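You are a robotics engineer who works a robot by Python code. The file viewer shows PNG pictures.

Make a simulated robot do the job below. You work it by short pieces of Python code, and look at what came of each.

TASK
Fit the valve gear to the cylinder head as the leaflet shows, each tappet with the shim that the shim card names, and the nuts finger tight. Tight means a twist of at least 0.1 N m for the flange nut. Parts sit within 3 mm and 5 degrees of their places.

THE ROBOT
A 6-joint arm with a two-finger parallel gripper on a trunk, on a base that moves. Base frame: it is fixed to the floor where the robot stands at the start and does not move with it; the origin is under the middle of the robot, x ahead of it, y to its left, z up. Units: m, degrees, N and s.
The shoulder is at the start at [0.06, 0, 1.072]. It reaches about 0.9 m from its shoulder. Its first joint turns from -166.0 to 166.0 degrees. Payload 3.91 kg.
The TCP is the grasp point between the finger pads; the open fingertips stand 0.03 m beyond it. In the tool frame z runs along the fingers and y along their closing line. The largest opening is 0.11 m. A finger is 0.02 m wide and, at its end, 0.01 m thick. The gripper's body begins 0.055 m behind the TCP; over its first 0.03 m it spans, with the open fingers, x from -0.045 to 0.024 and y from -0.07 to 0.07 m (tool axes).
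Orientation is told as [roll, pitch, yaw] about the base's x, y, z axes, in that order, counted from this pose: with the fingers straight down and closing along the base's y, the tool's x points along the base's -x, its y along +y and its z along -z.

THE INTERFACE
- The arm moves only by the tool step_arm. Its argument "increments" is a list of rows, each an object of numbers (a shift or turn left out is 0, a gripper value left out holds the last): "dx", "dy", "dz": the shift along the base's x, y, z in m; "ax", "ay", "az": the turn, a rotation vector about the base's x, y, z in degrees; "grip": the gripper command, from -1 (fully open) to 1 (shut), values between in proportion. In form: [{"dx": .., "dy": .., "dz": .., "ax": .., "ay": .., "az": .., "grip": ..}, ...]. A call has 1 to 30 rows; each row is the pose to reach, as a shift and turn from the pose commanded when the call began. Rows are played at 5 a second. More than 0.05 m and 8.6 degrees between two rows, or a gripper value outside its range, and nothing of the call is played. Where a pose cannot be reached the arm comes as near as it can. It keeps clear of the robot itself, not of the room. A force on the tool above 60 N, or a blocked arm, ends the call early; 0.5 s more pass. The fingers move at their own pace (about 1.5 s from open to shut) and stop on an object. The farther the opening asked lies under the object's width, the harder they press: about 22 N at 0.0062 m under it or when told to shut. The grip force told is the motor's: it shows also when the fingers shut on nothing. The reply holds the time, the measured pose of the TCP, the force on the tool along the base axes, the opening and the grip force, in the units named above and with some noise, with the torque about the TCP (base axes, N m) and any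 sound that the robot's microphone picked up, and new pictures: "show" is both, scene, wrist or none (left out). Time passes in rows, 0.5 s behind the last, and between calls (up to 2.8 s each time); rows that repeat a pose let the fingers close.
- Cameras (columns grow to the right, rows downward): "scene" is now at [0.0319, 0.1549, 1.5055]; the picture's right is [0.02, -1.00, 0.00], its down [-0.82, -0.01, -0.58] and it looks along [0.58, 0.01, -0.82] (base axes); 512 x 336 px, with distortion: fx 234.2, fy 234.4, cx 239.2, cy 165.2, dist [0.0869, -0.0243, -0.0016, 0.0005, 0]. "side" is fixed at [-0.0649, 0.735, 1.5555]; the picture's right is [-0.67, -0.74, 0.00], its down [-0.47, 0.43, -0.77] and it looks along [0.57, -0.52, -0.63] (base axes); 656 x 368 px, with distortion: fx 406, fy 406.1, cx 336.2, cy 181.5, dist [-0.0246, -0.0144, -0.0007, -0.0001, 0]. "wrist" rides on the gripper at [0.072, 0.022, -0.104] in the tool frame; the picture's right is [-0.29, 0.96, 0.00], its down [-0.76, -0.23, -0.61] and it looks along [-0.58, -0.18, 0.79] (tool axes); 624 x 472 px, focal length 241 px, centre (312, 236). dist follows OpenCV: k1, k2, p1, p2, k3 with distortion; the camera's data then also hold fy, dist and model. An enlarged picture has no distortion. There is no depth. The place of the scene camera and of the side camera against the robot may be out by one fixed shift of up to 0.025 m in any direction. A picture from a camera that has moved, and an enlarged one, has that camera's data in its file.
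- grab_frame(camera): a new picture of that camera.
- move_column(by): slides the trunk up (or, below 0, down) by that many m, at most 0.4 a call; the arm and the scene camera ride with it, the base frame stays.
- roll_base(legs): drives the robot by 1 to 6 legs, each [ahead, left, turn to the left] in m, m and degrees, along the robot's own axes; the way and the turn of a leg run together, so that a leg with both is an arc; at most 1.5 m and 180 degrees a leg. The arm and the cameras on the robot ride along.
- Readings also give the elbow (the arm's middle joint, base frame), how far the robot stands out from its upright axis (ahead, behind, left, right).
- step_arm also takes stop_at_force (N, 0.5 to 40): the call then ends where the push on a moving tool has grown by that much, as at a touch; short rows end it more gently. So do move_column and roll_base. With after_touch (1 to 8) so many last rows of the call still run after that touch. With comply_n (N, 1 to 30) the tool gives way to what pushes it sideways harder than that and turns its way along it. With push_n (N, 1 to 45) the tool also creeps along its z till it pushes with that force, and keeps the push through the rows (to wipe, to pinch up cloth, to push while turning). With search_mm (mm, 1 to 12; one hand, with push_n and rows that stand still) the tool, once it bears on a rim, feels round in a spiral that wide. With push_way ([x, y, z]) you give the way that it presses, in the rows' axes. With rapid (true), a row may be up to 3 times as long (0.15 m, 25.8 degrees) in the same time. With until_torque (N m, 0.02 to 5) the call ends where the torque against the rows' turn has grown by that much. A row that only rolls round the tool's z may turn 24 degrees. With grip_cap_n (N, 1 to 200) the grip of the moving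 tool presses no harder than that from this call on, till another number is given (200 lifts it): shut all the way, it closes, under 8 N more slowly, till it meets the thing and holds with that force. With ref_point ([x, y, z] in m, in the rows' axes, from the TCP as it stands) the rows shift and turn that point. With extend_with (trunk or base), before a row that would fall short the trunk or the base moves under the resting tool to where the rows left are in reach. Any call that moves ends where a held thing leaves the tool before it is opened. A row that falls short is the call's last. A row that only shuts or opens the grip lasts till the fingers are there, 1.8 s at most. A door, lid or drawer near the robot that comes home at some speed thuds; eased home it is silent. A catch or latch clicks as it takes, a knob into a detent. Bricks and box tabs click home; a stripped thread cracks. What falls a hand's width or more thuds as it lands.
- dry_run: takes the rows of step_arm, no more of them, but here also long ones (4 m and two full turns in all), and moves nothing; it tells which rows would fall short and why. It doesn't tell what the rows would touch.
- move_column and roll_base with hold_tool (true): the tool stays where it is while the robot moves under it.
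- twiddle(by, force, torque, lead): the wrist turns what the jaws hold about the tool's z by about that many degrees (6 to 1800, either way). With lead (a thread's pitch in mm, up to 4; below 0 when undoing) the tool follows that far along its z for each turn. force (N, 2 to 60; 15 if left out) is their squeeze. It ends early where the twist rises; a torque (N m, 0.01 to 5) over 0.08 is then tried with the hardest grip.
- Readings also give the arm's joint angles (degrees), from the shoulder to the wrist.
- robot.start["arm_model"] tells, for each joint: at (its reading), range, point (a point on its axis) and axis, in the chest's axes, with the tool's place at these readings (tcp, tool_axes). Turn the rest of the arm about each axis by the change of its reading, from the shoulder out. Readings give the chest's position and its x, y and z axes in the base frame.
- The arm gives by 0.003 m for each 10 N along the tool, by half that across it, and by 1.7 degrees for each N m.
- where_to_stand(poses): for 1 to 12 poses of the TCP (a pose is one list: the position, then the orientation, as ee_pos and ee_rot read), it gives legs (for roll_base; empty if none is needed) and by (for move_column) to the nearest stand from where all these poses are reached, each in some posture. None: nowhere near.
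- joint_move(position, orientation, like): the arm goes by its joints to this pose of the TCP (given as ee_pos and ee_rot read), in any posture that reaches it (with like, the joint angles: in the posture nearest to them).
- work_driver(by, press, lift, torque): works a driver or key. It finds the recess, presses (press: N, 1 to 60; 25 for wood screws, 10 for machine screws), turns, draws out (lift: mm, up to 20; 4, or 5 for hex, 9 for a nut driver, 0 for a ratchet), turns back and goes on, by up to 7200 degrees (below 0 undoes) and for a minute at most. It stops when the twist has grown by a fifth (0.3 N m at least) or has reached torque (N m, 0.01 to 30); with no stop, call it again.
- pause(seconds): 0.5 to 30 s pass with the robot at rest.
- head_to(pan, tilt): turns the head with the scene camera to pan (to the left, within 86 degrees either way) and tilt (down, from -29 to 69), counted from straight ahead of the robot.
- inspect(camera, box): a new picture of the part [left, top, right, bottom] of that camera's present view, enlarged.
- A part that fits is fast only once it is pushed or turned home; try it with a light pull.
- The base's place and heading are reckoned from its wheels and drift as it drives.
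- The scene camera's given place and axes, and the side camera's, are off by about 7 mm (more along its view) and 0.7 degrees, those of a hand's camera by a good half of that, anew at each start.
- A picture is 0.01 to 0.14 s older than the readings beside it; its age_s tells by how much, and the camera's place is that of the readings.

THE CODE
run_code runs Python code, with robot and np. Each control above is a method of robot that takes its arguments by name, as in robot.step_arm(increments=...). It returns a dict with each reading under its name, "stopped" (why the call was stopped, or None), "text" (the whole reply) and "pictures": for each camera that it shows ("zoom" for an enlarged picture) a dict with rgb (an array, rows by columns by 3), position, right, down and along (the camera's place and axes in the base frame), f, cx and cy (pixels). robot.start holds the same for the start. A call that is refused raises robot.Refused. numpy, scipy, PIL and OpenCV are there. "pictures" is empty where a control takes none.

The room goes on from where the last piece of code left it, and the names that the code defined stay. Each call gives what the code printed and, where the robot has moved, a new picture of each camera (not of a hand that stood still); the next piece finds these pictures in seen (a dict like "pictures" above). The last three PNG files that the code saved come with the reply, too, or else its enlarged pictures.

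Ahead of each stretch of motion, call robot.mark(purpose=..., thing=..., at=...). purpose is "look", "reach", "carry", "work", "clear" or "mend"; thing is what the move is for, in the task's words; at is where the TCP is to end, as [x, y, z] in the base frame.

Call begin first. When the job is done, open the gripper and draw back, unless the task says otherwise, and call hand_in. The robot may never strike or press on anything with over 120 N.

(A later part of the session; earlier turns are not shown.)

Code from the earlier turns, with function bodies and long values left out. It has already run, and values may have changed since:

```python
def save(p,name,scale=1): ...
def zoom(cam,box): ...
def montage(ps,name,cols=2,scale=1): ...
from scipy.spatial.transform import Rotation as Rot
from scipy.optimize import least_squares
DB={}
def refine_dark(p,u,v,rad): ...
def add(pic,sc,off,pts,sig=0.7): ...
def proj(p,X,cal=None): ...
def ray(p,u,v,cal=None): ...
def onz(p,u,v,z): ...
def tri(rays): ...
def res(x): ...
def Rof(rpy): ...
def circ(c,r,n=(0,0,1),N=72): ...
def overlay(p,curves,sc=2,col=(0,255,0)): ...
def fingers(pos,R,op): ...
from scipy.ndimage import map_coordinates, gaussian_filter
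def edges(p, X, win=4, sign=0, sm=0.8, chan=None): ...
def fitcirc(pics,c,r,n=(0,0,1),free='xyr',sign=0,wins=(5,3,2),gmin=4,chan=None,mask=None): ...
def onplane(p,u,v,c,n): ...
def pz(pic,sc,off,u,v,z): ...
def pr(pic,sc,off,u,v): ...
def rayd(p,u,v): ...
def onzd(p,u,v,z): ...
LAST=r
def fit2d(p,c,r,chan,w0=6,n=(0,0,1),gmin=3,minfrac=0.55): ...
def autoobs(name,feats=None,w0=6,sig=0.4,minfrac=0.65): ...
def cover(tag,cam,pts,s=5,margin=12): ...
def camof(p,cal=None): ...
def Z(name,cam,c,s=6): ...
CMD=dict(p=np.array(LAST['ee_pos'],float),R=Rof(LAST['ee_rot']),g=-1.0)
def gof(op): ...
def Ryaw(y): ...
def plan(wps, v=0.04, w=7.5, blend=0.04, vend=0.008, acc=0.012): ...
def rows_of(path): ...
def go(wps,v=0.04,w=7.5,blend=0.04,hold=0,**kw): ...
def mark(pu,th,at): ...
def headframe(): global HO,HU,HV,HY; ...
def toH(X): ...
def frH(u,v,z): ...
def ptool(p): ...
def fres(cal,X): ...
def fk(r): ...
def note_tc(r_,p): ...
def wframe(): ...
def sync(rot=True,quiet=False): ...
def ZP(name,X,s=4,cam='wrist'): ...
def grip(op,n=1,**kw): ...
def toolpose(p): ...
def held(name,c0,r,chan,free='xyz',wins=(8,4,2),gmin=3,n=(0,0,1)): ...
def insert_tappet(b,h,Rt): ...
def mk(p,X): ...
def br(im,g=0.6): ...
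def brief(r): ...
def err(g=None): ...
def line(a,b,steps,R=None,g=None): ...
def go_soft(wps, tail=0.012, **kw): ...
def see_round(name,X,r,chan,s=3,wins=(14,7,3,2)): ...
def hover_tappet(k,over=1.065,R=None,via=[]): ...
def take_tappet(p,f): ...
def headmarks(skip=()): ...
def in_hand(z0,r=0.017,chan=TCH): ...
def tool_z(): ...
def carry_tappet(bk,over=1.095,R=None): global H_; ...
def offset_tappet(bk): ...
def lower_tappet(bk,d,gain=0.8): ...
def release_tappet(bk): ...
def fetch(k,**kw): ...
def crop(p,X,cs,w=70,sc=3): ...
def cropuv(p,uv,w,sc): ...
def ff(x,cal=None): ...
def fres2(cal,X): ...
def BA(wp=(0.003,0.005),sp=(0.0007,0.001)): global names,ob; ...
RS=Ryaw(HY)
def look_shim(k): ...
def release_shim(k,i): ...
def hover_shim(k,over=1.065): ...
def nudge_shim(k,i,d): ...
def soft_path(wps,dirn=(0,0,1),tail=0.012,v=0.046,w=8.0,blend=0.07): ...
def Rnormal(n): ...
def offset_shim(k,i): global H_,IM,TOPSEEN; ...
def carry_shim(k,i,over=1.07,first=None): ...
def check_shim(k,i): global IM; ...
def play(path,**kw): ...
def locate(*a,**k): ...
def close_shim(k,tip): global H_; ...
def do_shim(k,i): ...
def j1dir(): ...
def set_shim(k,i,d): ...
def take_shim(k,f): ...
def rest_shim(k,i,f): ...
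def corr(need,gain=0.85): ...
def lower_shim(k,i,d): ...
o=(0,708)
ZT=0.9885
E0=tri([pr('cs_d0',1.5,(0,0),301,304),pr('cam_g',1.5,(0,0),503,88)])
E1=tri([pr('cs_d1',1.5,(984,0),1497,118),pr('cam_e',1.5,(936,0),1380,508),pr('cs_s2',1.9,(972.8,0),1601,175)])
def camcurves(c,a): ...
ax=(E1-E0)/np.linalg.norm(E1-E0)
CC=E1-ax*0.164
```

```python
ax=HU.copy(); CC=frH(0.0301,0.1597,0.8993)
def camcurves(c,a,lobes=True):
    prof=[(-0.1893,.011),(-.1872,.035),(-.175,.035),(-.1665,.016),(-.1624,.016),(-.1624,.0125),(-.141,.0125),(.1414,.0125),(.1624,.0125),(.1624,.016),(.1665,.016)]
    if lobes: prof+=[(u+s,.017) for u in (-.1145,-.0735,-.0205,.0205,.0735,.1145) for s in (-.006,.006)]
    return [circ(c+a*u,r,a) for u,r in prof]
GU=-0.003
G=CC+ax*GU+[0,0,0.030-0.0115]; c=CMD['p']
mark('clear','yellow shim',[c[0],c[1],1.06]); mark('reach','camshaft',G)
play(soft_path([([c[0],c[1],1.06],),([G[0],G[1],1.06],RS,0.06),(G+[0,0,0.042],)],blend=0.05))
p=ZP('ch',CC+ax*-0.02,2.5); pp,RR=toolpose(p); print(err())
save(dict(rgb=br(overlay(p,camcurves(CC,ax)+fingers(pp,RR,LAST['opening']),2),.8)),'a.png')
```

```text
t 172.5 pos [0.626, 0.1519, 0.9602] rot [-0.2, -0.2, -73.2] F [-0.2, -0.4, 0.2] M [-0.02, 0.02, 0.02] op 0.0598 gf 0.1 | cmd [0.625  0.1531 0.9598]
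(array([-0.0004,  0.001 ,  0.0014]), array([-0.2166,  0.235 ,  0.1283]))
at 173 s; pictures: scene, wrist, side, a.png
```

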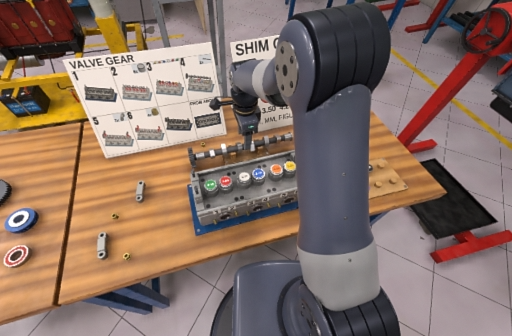

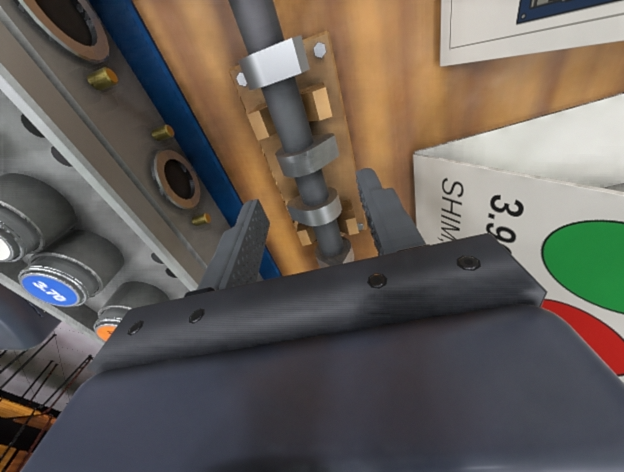

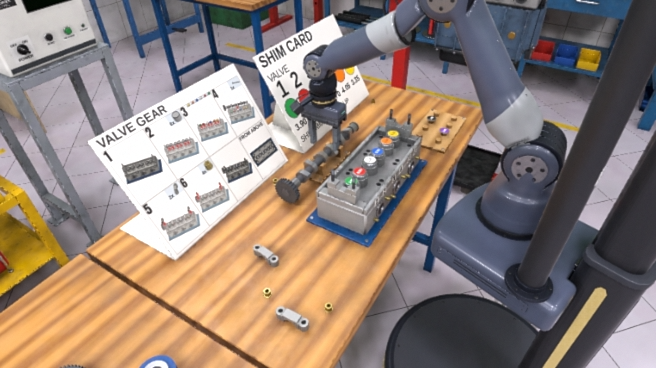

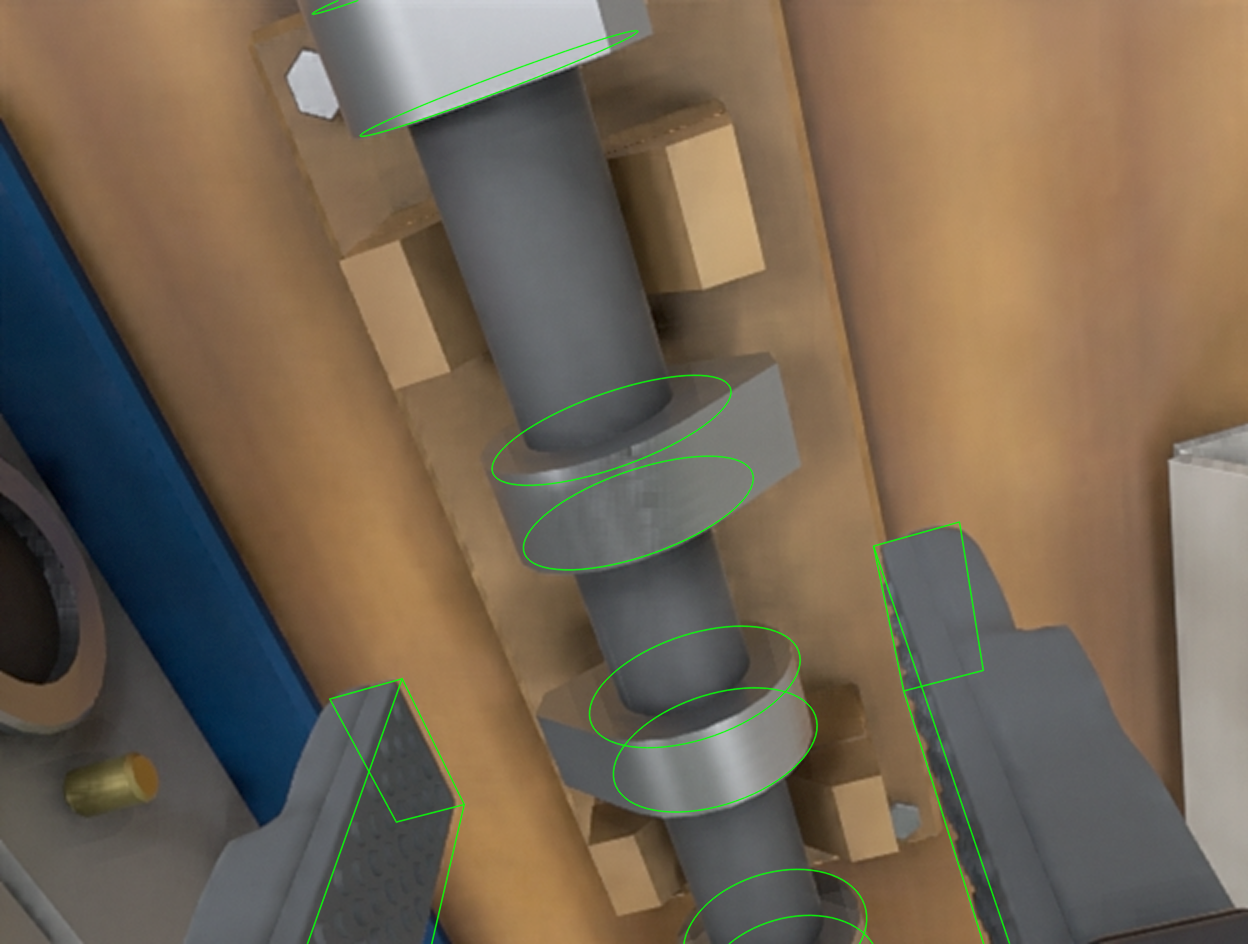

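```python
LW=0.0065
def camcurves(c,a,lobes=True):
    prof=[(-0.1893,.011),(-.1872,.035),(-.175,.035),(-.1665,.016),(-.1624,.016),(-.1624,.0125),(-.141,.0125),(.1414,.0125),(.1624,.0125),(.1624,.016),(.1665,.016)]
    if lobes: prof+=[(u+s,.017) for u in (-.1145,-.0735,-.0205,.0205,.0735,.1145) for s in (-LW,LW)]
    return [circ(c+a*u,r,a) for u,r in prof]
t=G+HU*0.0009-HV*0.0004-[0,0,0.0005]
r=play(line(CMD['p'],t,[0.2,0.45,0.7,0.9,1],g=gof(0.056)),stop_at_force=6)
p=ZP('ch2',CC+ax*-0.02,2.5); pp,RR=toolpose(p); print(err(),toH(pp)-toH(CC))
q=ZP('ch2s',CC,6,'scene')
montage([br(overlay(p,camcurves(CC,ax)+fingers(pp,RR,LAST['opening']),1.6),.8),overlay(q,[],1.6)],'a.png',2)
```

```text
t 174.7 pos [0.6236, 0.1521, 0.9179] rot [-0.3, -0.2, -73.2] F [-0.4, 0.6, 0.3] M [0.01, -0.02, 0.02] op 0.056 gf 0.0 | cmd [0.6249 0.1521 0.9173]
(array([-0.0004,  0.0003, -0.0004]), array([-0.3059,  0.302 ,  0.2242])) [-0.0025 -0.0007  0.0176]
at 175 s; pictures: scene, wrist, side, a.png
```

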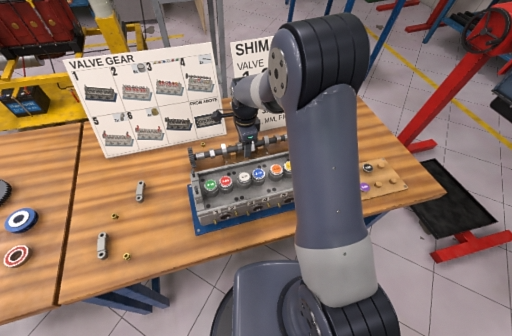

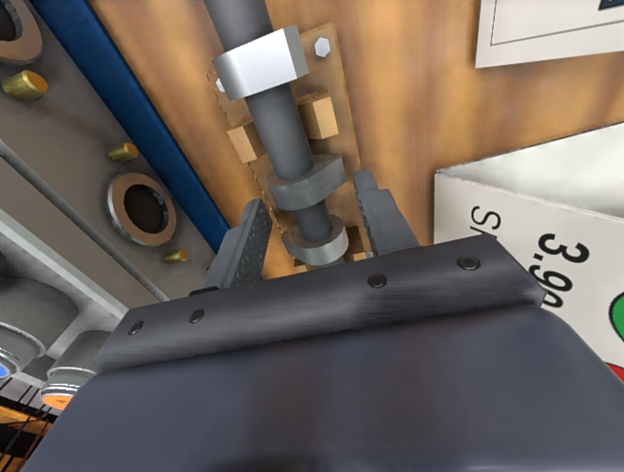

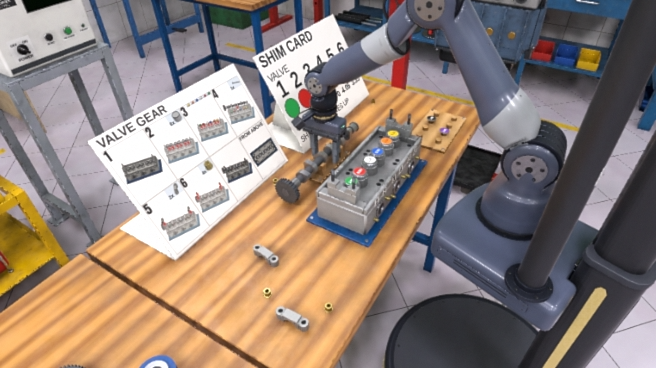

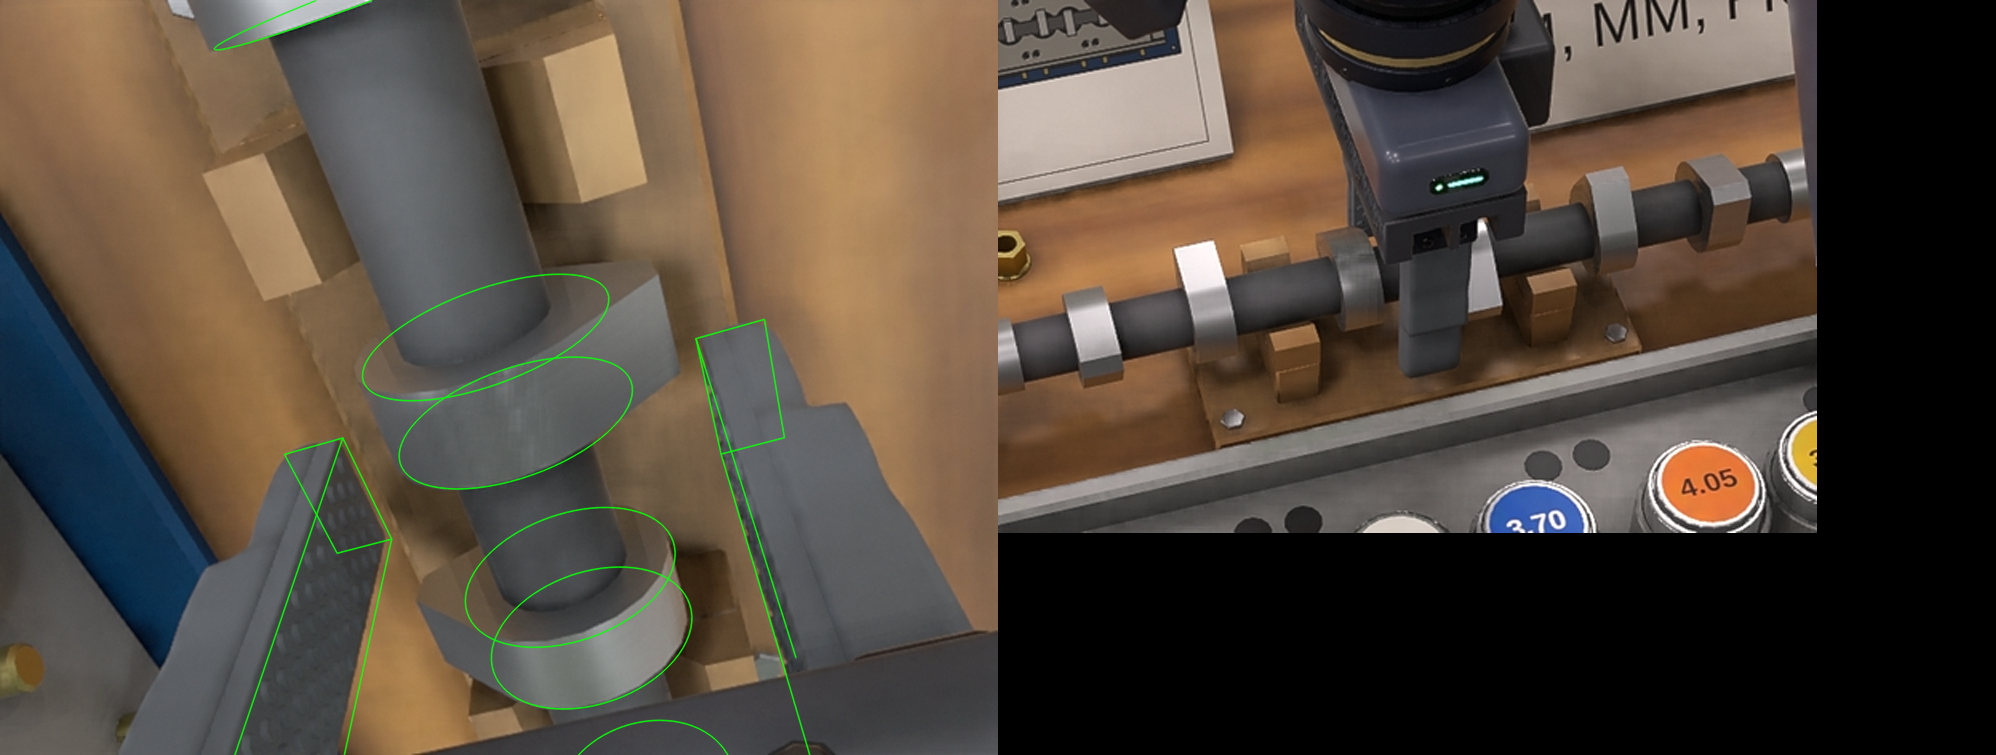

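```python
r=grip(0.0,1)
if 0.019<r['opening']<0.023:
    mark('carry','camshaft',frH(-0.003,0,1.006))
    r=play(line(CMD['p'],CMD['p']+[0,0,0.014],[0.15,0.4,0.7,0.9,1]))
a=ZP('k1',CC+ax*-0.12,5,'scene'); b=ZP('k2',CC+ax*0.1,5,'scene'); c=ZP('k3',CC+ax*-0.15,6,'side'); d=ZP('k4',CC+ax*0.12,6,'side')
pp,RR=toolpose(wframe()); C1=CC+[0,0,pp[2]-0.9169]; print(pp)
montage([overlay(p,camcurves(C1,ax,False),1.5) for p in (a,b,c,d)],'a.png',2)
```

```text
t 175.7 pos [0.6237, 0.1523, 0.9175] rot [0.1, -0.1, -73.1] F [-1.4, 0.4, 0.5] M [0.0, -0.03, 0.02] op 0.0205 gf 22.4 | cmd [0.6249 0.1521 0.9173]
   > mean force: [-0.62, 0.35, 0.04]
t 177.0 pos [0.6248, 0.1513, 0.9271] rot [0.0, -0.2, -72.9] F [-1.4, -0.9, -12.8] M [-0.08, 0.02, 0.17] op 0.0204 gf 22.0 | cmd [0.6249 0.1521 0.9313]
[0.6243 0.1527 0.926 ]
at 177 s; pictures: scene, wrist, side, a.png
```

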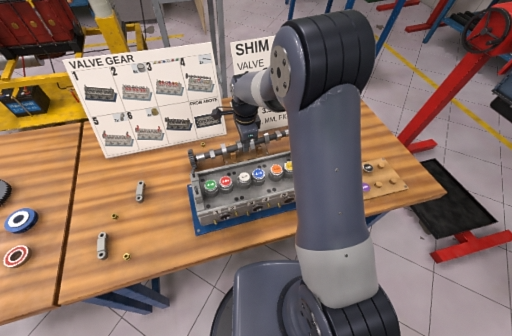

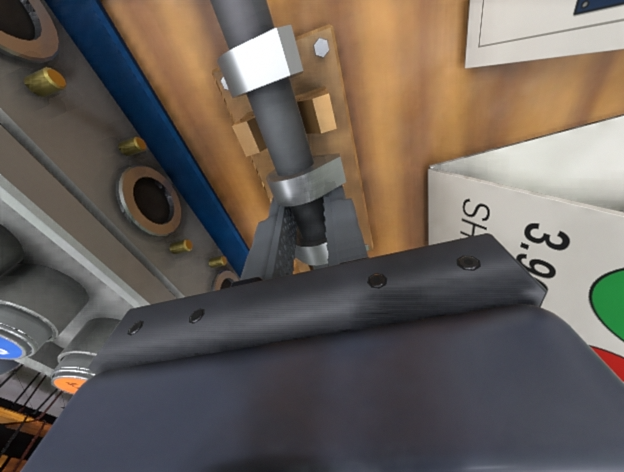

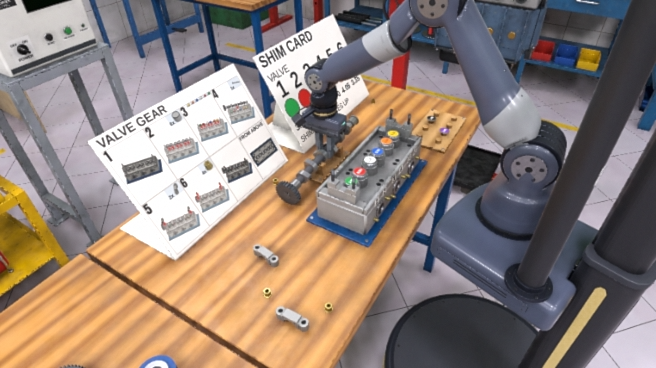

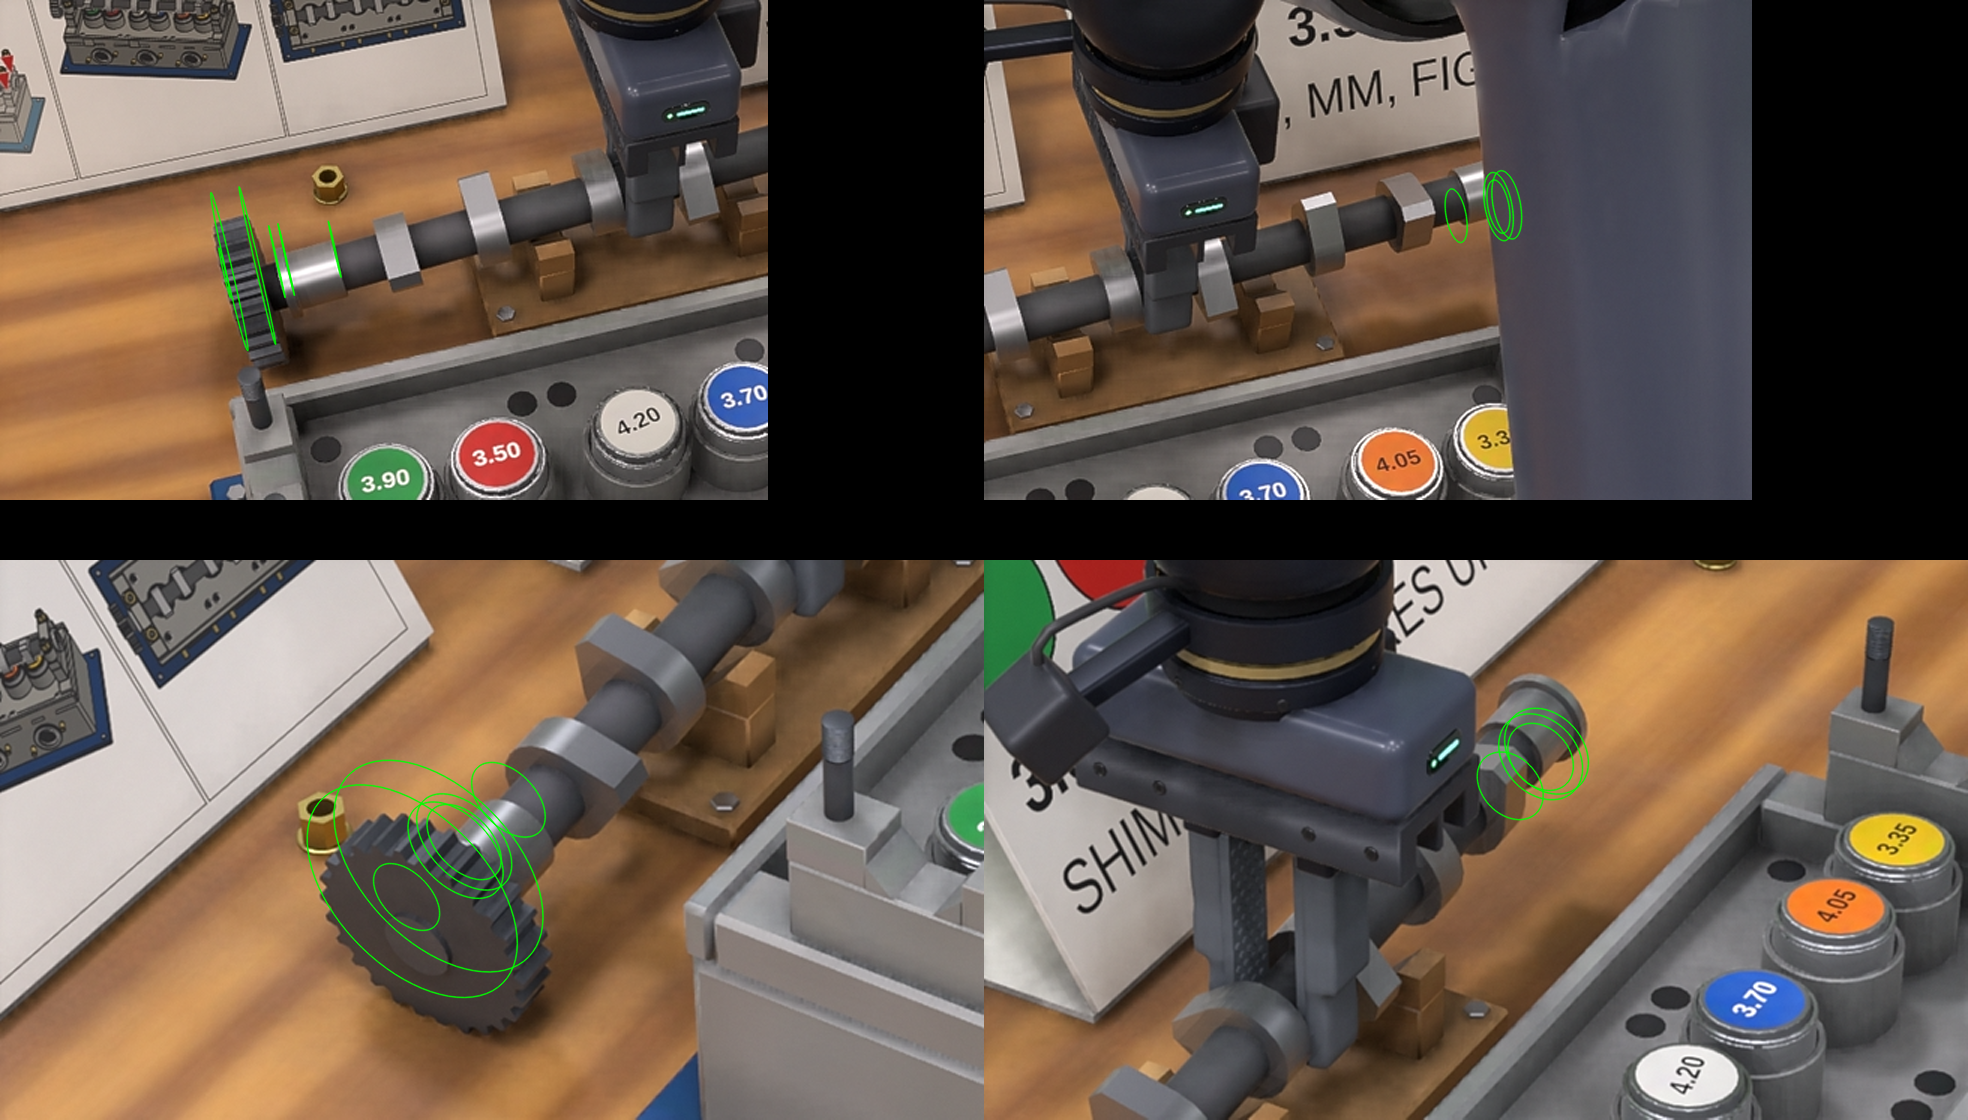

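```python
def cam_edges(c,a,p):
    # visible model edges: circle arcs facing the camera, and shaft outlines
    C,_=camof(p); out=[]
    prof=[(-.1665,.016),(-.1624,.016),(-.1408,.0125),(.1414,.0125),(.1624,.016),(.1665,.016)]+[(u+s,.017) for u in (-.1145,-.0735,-.0205,.0205,.0735,.1145) for s in (-LW,LW)]
    e1=np.cross([0,0,1],a); e1/=np.linalg.norm(e1); e2=np.cross(a,e1)
    nose={-.1145:150,-.0735:30,-.0205:-10,.0205:190,.0735:70,.1145:110}
    for u,r in prof:
        th=np.radians(np.arange(0,360,6.)); n=np.outer(np.cos(th),e1)+np.outer(np.sin(th),e2); X=c+a*u+r*n
        tg=np.outer(-np.sin(th),e1)+np.outer(np.cos(th),e2); m=((C-X)*n).sum(1)/np.linalg.norm(C-X,axis=1)>0.15
        for k,an in nose.items():
            if abs(u-k)<0.01: m&=np.abs((np.degrees(th)-an+180)%360-180)>70
        out.append((X[m],tg[m]))
    d=C-c; d-=a*(d@a); L=np.linalg.norm(d); d/=L; s=np.cross(a,d); r=0.0105
    us=np.concatenate([np.arange(x,y,0.002) for x,y in ((-.138,-.124),(-.105,-.083),(-.064,-.030),(.030,.064),(.083,.105),(.124,.138))])
    for sg in (1,-1): out.append((c+np.outer(us,a)+r*(d*r/L+sg*s*np.sqrt(1-(r/L)**2)),np.tile(a,(len(us),1))))
    return np.concatenate([o[0] for o in out]),np.concatenate([o[1] for o in out])
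def edge_pts(p,X,T,win,gmin=2.5,sm=0.8):
    if '_g' not in p: p['_g']=[gaussian_filter(np.asarray(p['rgb'])[...,c].astype(float),sm) for c in range(3)]
    uv=proj(p,X); t=proj(p,X+T*1e-4)-uv; n=np.stack([t[:,1],-t[:,0]],1); n/=np.linalg.norm(n,axis=1)[:,None]+1e-12
    s=np.arange(-win,win+.01,.25); S=uv[:,None]+n[:,None]*s[None,:,None]
    V=np.stack([map_coordinates(g,[S[...,1],S[...,0]],order=1,mode='nearest') for g in p['_g']],-1); g=np.linalg.norm(np.gradient(V,axis=1)*4,axis=2)
    i=g.argmax(1); k=np.arange(len(uv)); H,W=p['rgb'].shape[:2]
    ok=(i>0)&(i<len(s)-1)&(uv[:,0]>win)&(uv[:,0]<W-win)&(uv[:,1]>win)&(uv[:,1]<H-win)&(g[k,i]>gmin)
    return S[k,i],n,ok
def fitrigid(pics,model,c,R,free=range(6),wins=(6,4,2.5,2),gmin=2.5,prior=None):
    free=list(free)
    for w in wins:
        E=[]
        for p in pics:
            X,T=model(c,R,p)
            if len(X)==0: continue
            e,n,ok=edge_pts(p,X,T,w,gmin); E.append((p,X[ok]-c,e[ok],n[ok]))
        def f(y):
            x=np.zeros(6); x[free]=y; Q=Rot.from_rotvec(R@x[3:]*10).as_matrix()
            return np.concatenate([((proj(p,X@Q.T+c+R@x[:3])-e)*n).sum(1) for p,X,e,n in E]+[y/0.002])
        s=least_squares(f,np.zeros(len(free)),loss='cauchy',f_scale=0.6,x_scale=0.001); x=np.zeros(6); x[free]=s.x
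        c,R=c+R@x[:3],Rot.from_rotvec(R@x[3:]*10).as_matrix()@R
    return c,R,(len(s.fun),round(float(np.median(np.abs(s.fun))),2))
RH=np.stack([HU,HV,[0,0,1]],1)
cammodel=lambda c,R,p:cam_edges(c,R[:,0],p)
def camrep(c,R): a=RH.T@R[:,0]; return np.round(toH(c)*1000,1),'pitch',round(np.degrees(np.arcsin(a[2])),2),'yaw',round(np.degrees(np.arctan2(a[1],a[0])),2)
c0,R0_,q=fitrigid([DB[k] for k in ('cs_s0','cs_s2','cs_d0','cs_d1')],cammodel,CC,RH,free=(0,1,2,4,5),wins=(3,2)); print('stand',camrep(c0,R0_),q)
Ri=Rot.from_rotvec(-HV*np.radians(4.3)).as_matrix()@RH
c1,R1,q=fitrigid([DB[k] for k in ('k1','k2','k3','k4')],cammodel,CC+[0,0,.0085],Ri,free=(0,1,2,4,5),wins=(8,5,3,2)); print('now',camrep(c1,R1),q)
w=ZP('k5',c1+ax*-0.035,2.2)
for nm,(c,R) in (('ch2',(c0,R0_)),('k5',(c1,R1))):
    p=DB[nm]; c2,R2,q=fitrigid([p],cammodel,c,R,free=(0,1,2),wins=(8,5,3,2)); pp,RR=toolpose(p); print(nm,'in tool',RR.T@(c2-pp)*1000,q)
montage([overlay(DB[k],camcurves(c1,R1[:,0]),1.4) for k in ('k1','k3','k4','k5')],'a.png',2)
```

```text
stand (array([ 29.9, 159.2, 899.5]), 'pitch', np.float64(-0.04), 'yaw', np.float64(0.01)) (898, 0.49)
now (array([ 30.2, 159.3, 907.9]), 'pitch', np.float64(4.99), 'yaw', np.float64(0.36)) (900, 0.5)
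ch2 in tool [-2.3492  0.0079 17.8305] (92, 0.21)
k5 in tool [-2.5783 -0.1184 18.8628] (67, 0.23)
at 177 s; pictures: a.png
```

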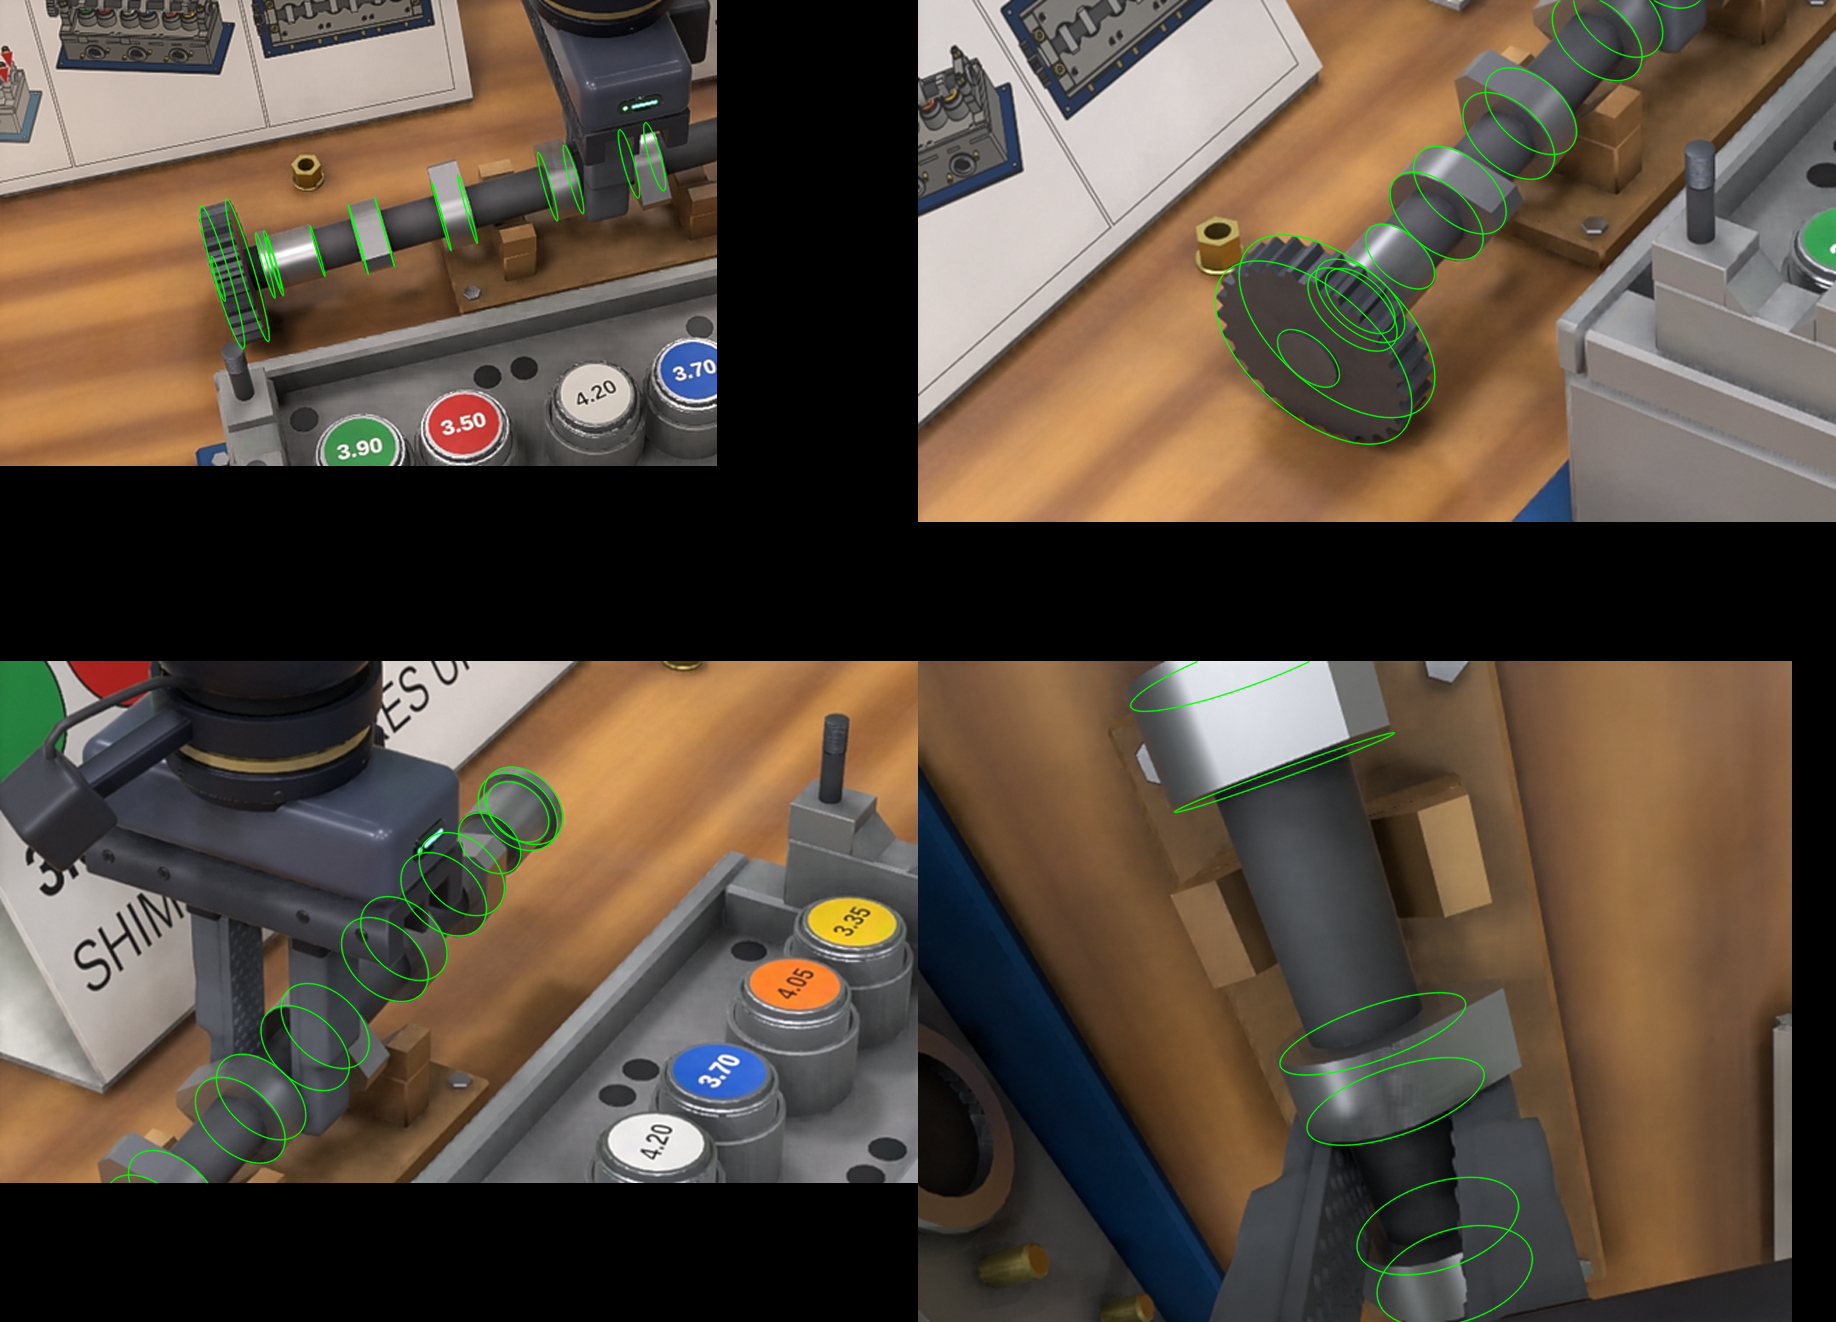

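```python
def Rlean(deg): return Rot.from_rotvec(HV*np.radians(deg)).as_matrix()@RS
print(RH.T@Rlean(15)[:,2])
c=CMD['p']; t=np.r_[c[:2],0.9182]
mark('mend','camshaft',t)
r=play(line(c,t,[0.25,0.55,0.8,0.95,1]))
r=grip(0.026,1)
pics=[ZP('k1',CC+ax*-0.12,5,'scene'),ZP('k2',CC+ax*0.1,5,'scene'),ZP('k3',CC+ax*-0.15,6,'side'),ZP('k4',CC+ax*0.12,6,'side')]
c1,R1,q=fitrigid(pics,cammodel,c0,RH,free=(0,1,2,4,5),wins=(8,5,3,2)); print('now',camrep(c1,R1),q)
w=ZP('k5',c1+ax*-0.035,2.2); c2,R2,q=fitrigid([w],cammodel,c1,R1,free=(0,1,2),wins=(8,5,3,2)); pp,RR=toolpose(w); hc=RR.T@(c2-pp); print('in tool',hc*1000,q,err())
montage([overlay(DB[k],camcurves(c1,R1[:,0]),1.2) for k in ('k1','k3')],'a.png',2)
```

```text
[-0.2588  0.     -0.9659]
t 178.2 pos [0.626, 0.1504, 0.9184] rot [0.2, 0.2, -73.1] F [-1.2, -2.3, -3.3] M [0.11, 0.11, 0.03] op 0.0209 gf 22.3 | cmd [0.6249 0.1521 0.9182]
t 179.9 pos [0.6255, 0.1502, 0.9192] rot [0.1, 0.2, -73.1] F [0.6, 0.1, 0.0] M [0.01, 0.01, 0.06] op 0.0255 gf 0.1 | cmd [0.6249 0.1521 0.9182]
   > mean force: [-0.18, 0.08, -0.07]
now (array([ 31.4, 160.1, 899.2]), 'pitch', np.float64(-0.04), 'yaw', np.float64(0.19)) (869, 0.51)
in tool [-2.0262  0.433  19.5714] (78, 0.23) (array([ 0.0006, -0.0011, -0.0003]), array([0.1637, 0.1189, 0.1742]))
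at 180 s; pictures: scene, wrist, side, a.png
```

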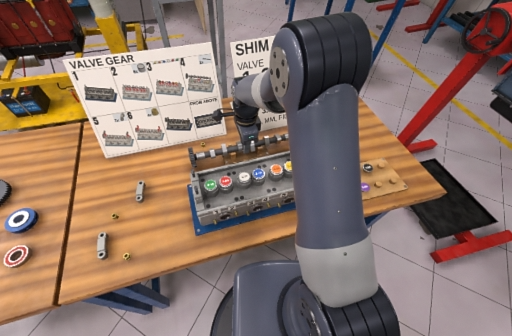

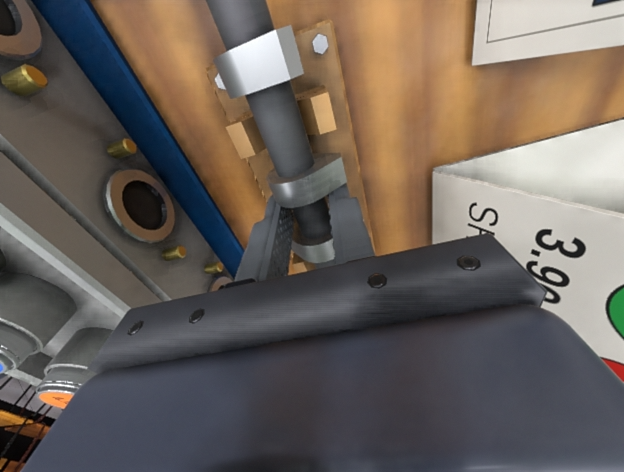

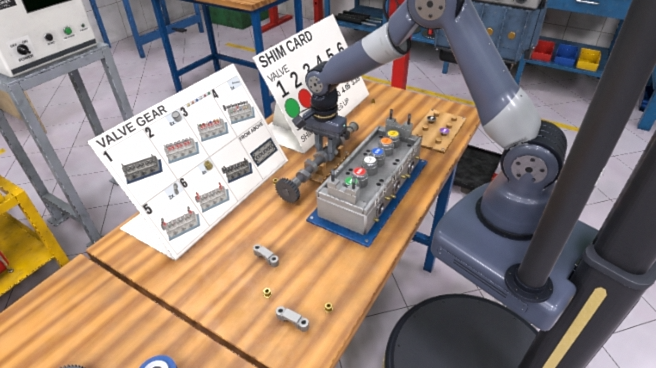

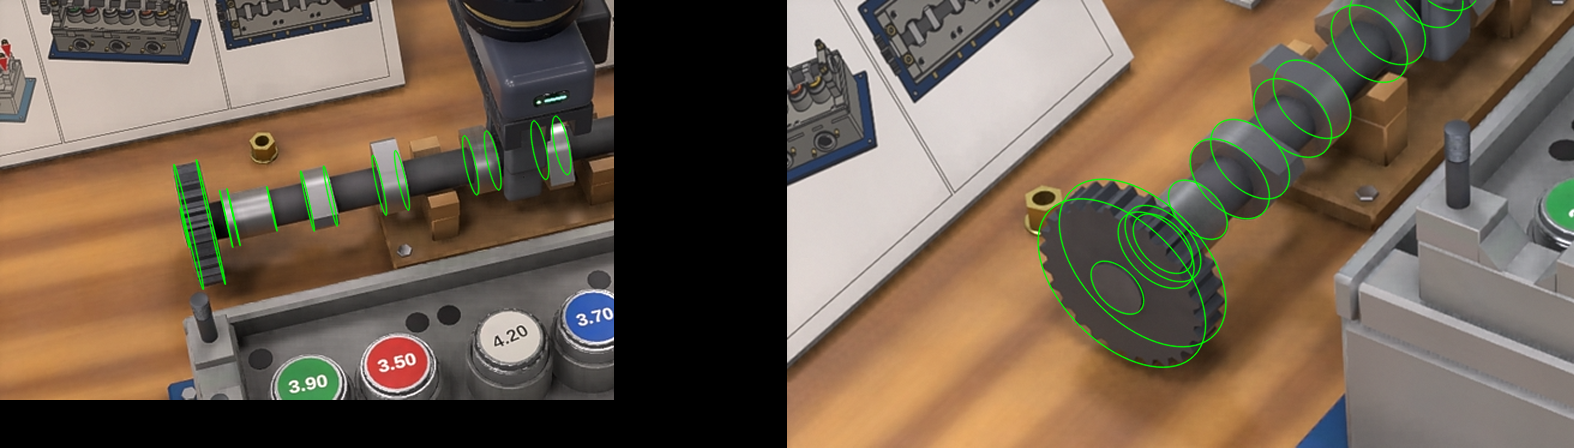

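```python
w2=ZP('k6',c1+ax*-0.06,3)
montage([br(overlay(DB['ch2'],[],1.5),.8),br(overlay(DB['k5'],[],1.5),.8),br(overlay(DB['ch'],[],1.5),.8),br(overlay(DB['k6'],[],1.5),.8)],'a.png',2)
montage([DB['cs_d0'],ZP('k7',frH(-0.13,0.115,0.905),6,'side'),DB['cs_s1'],ZP('k8',frH(0,0.115,0.905),6,'scene')],'b.png',2,1.5)
```

```text
at 180 s; pictures: a.png, b.png
```

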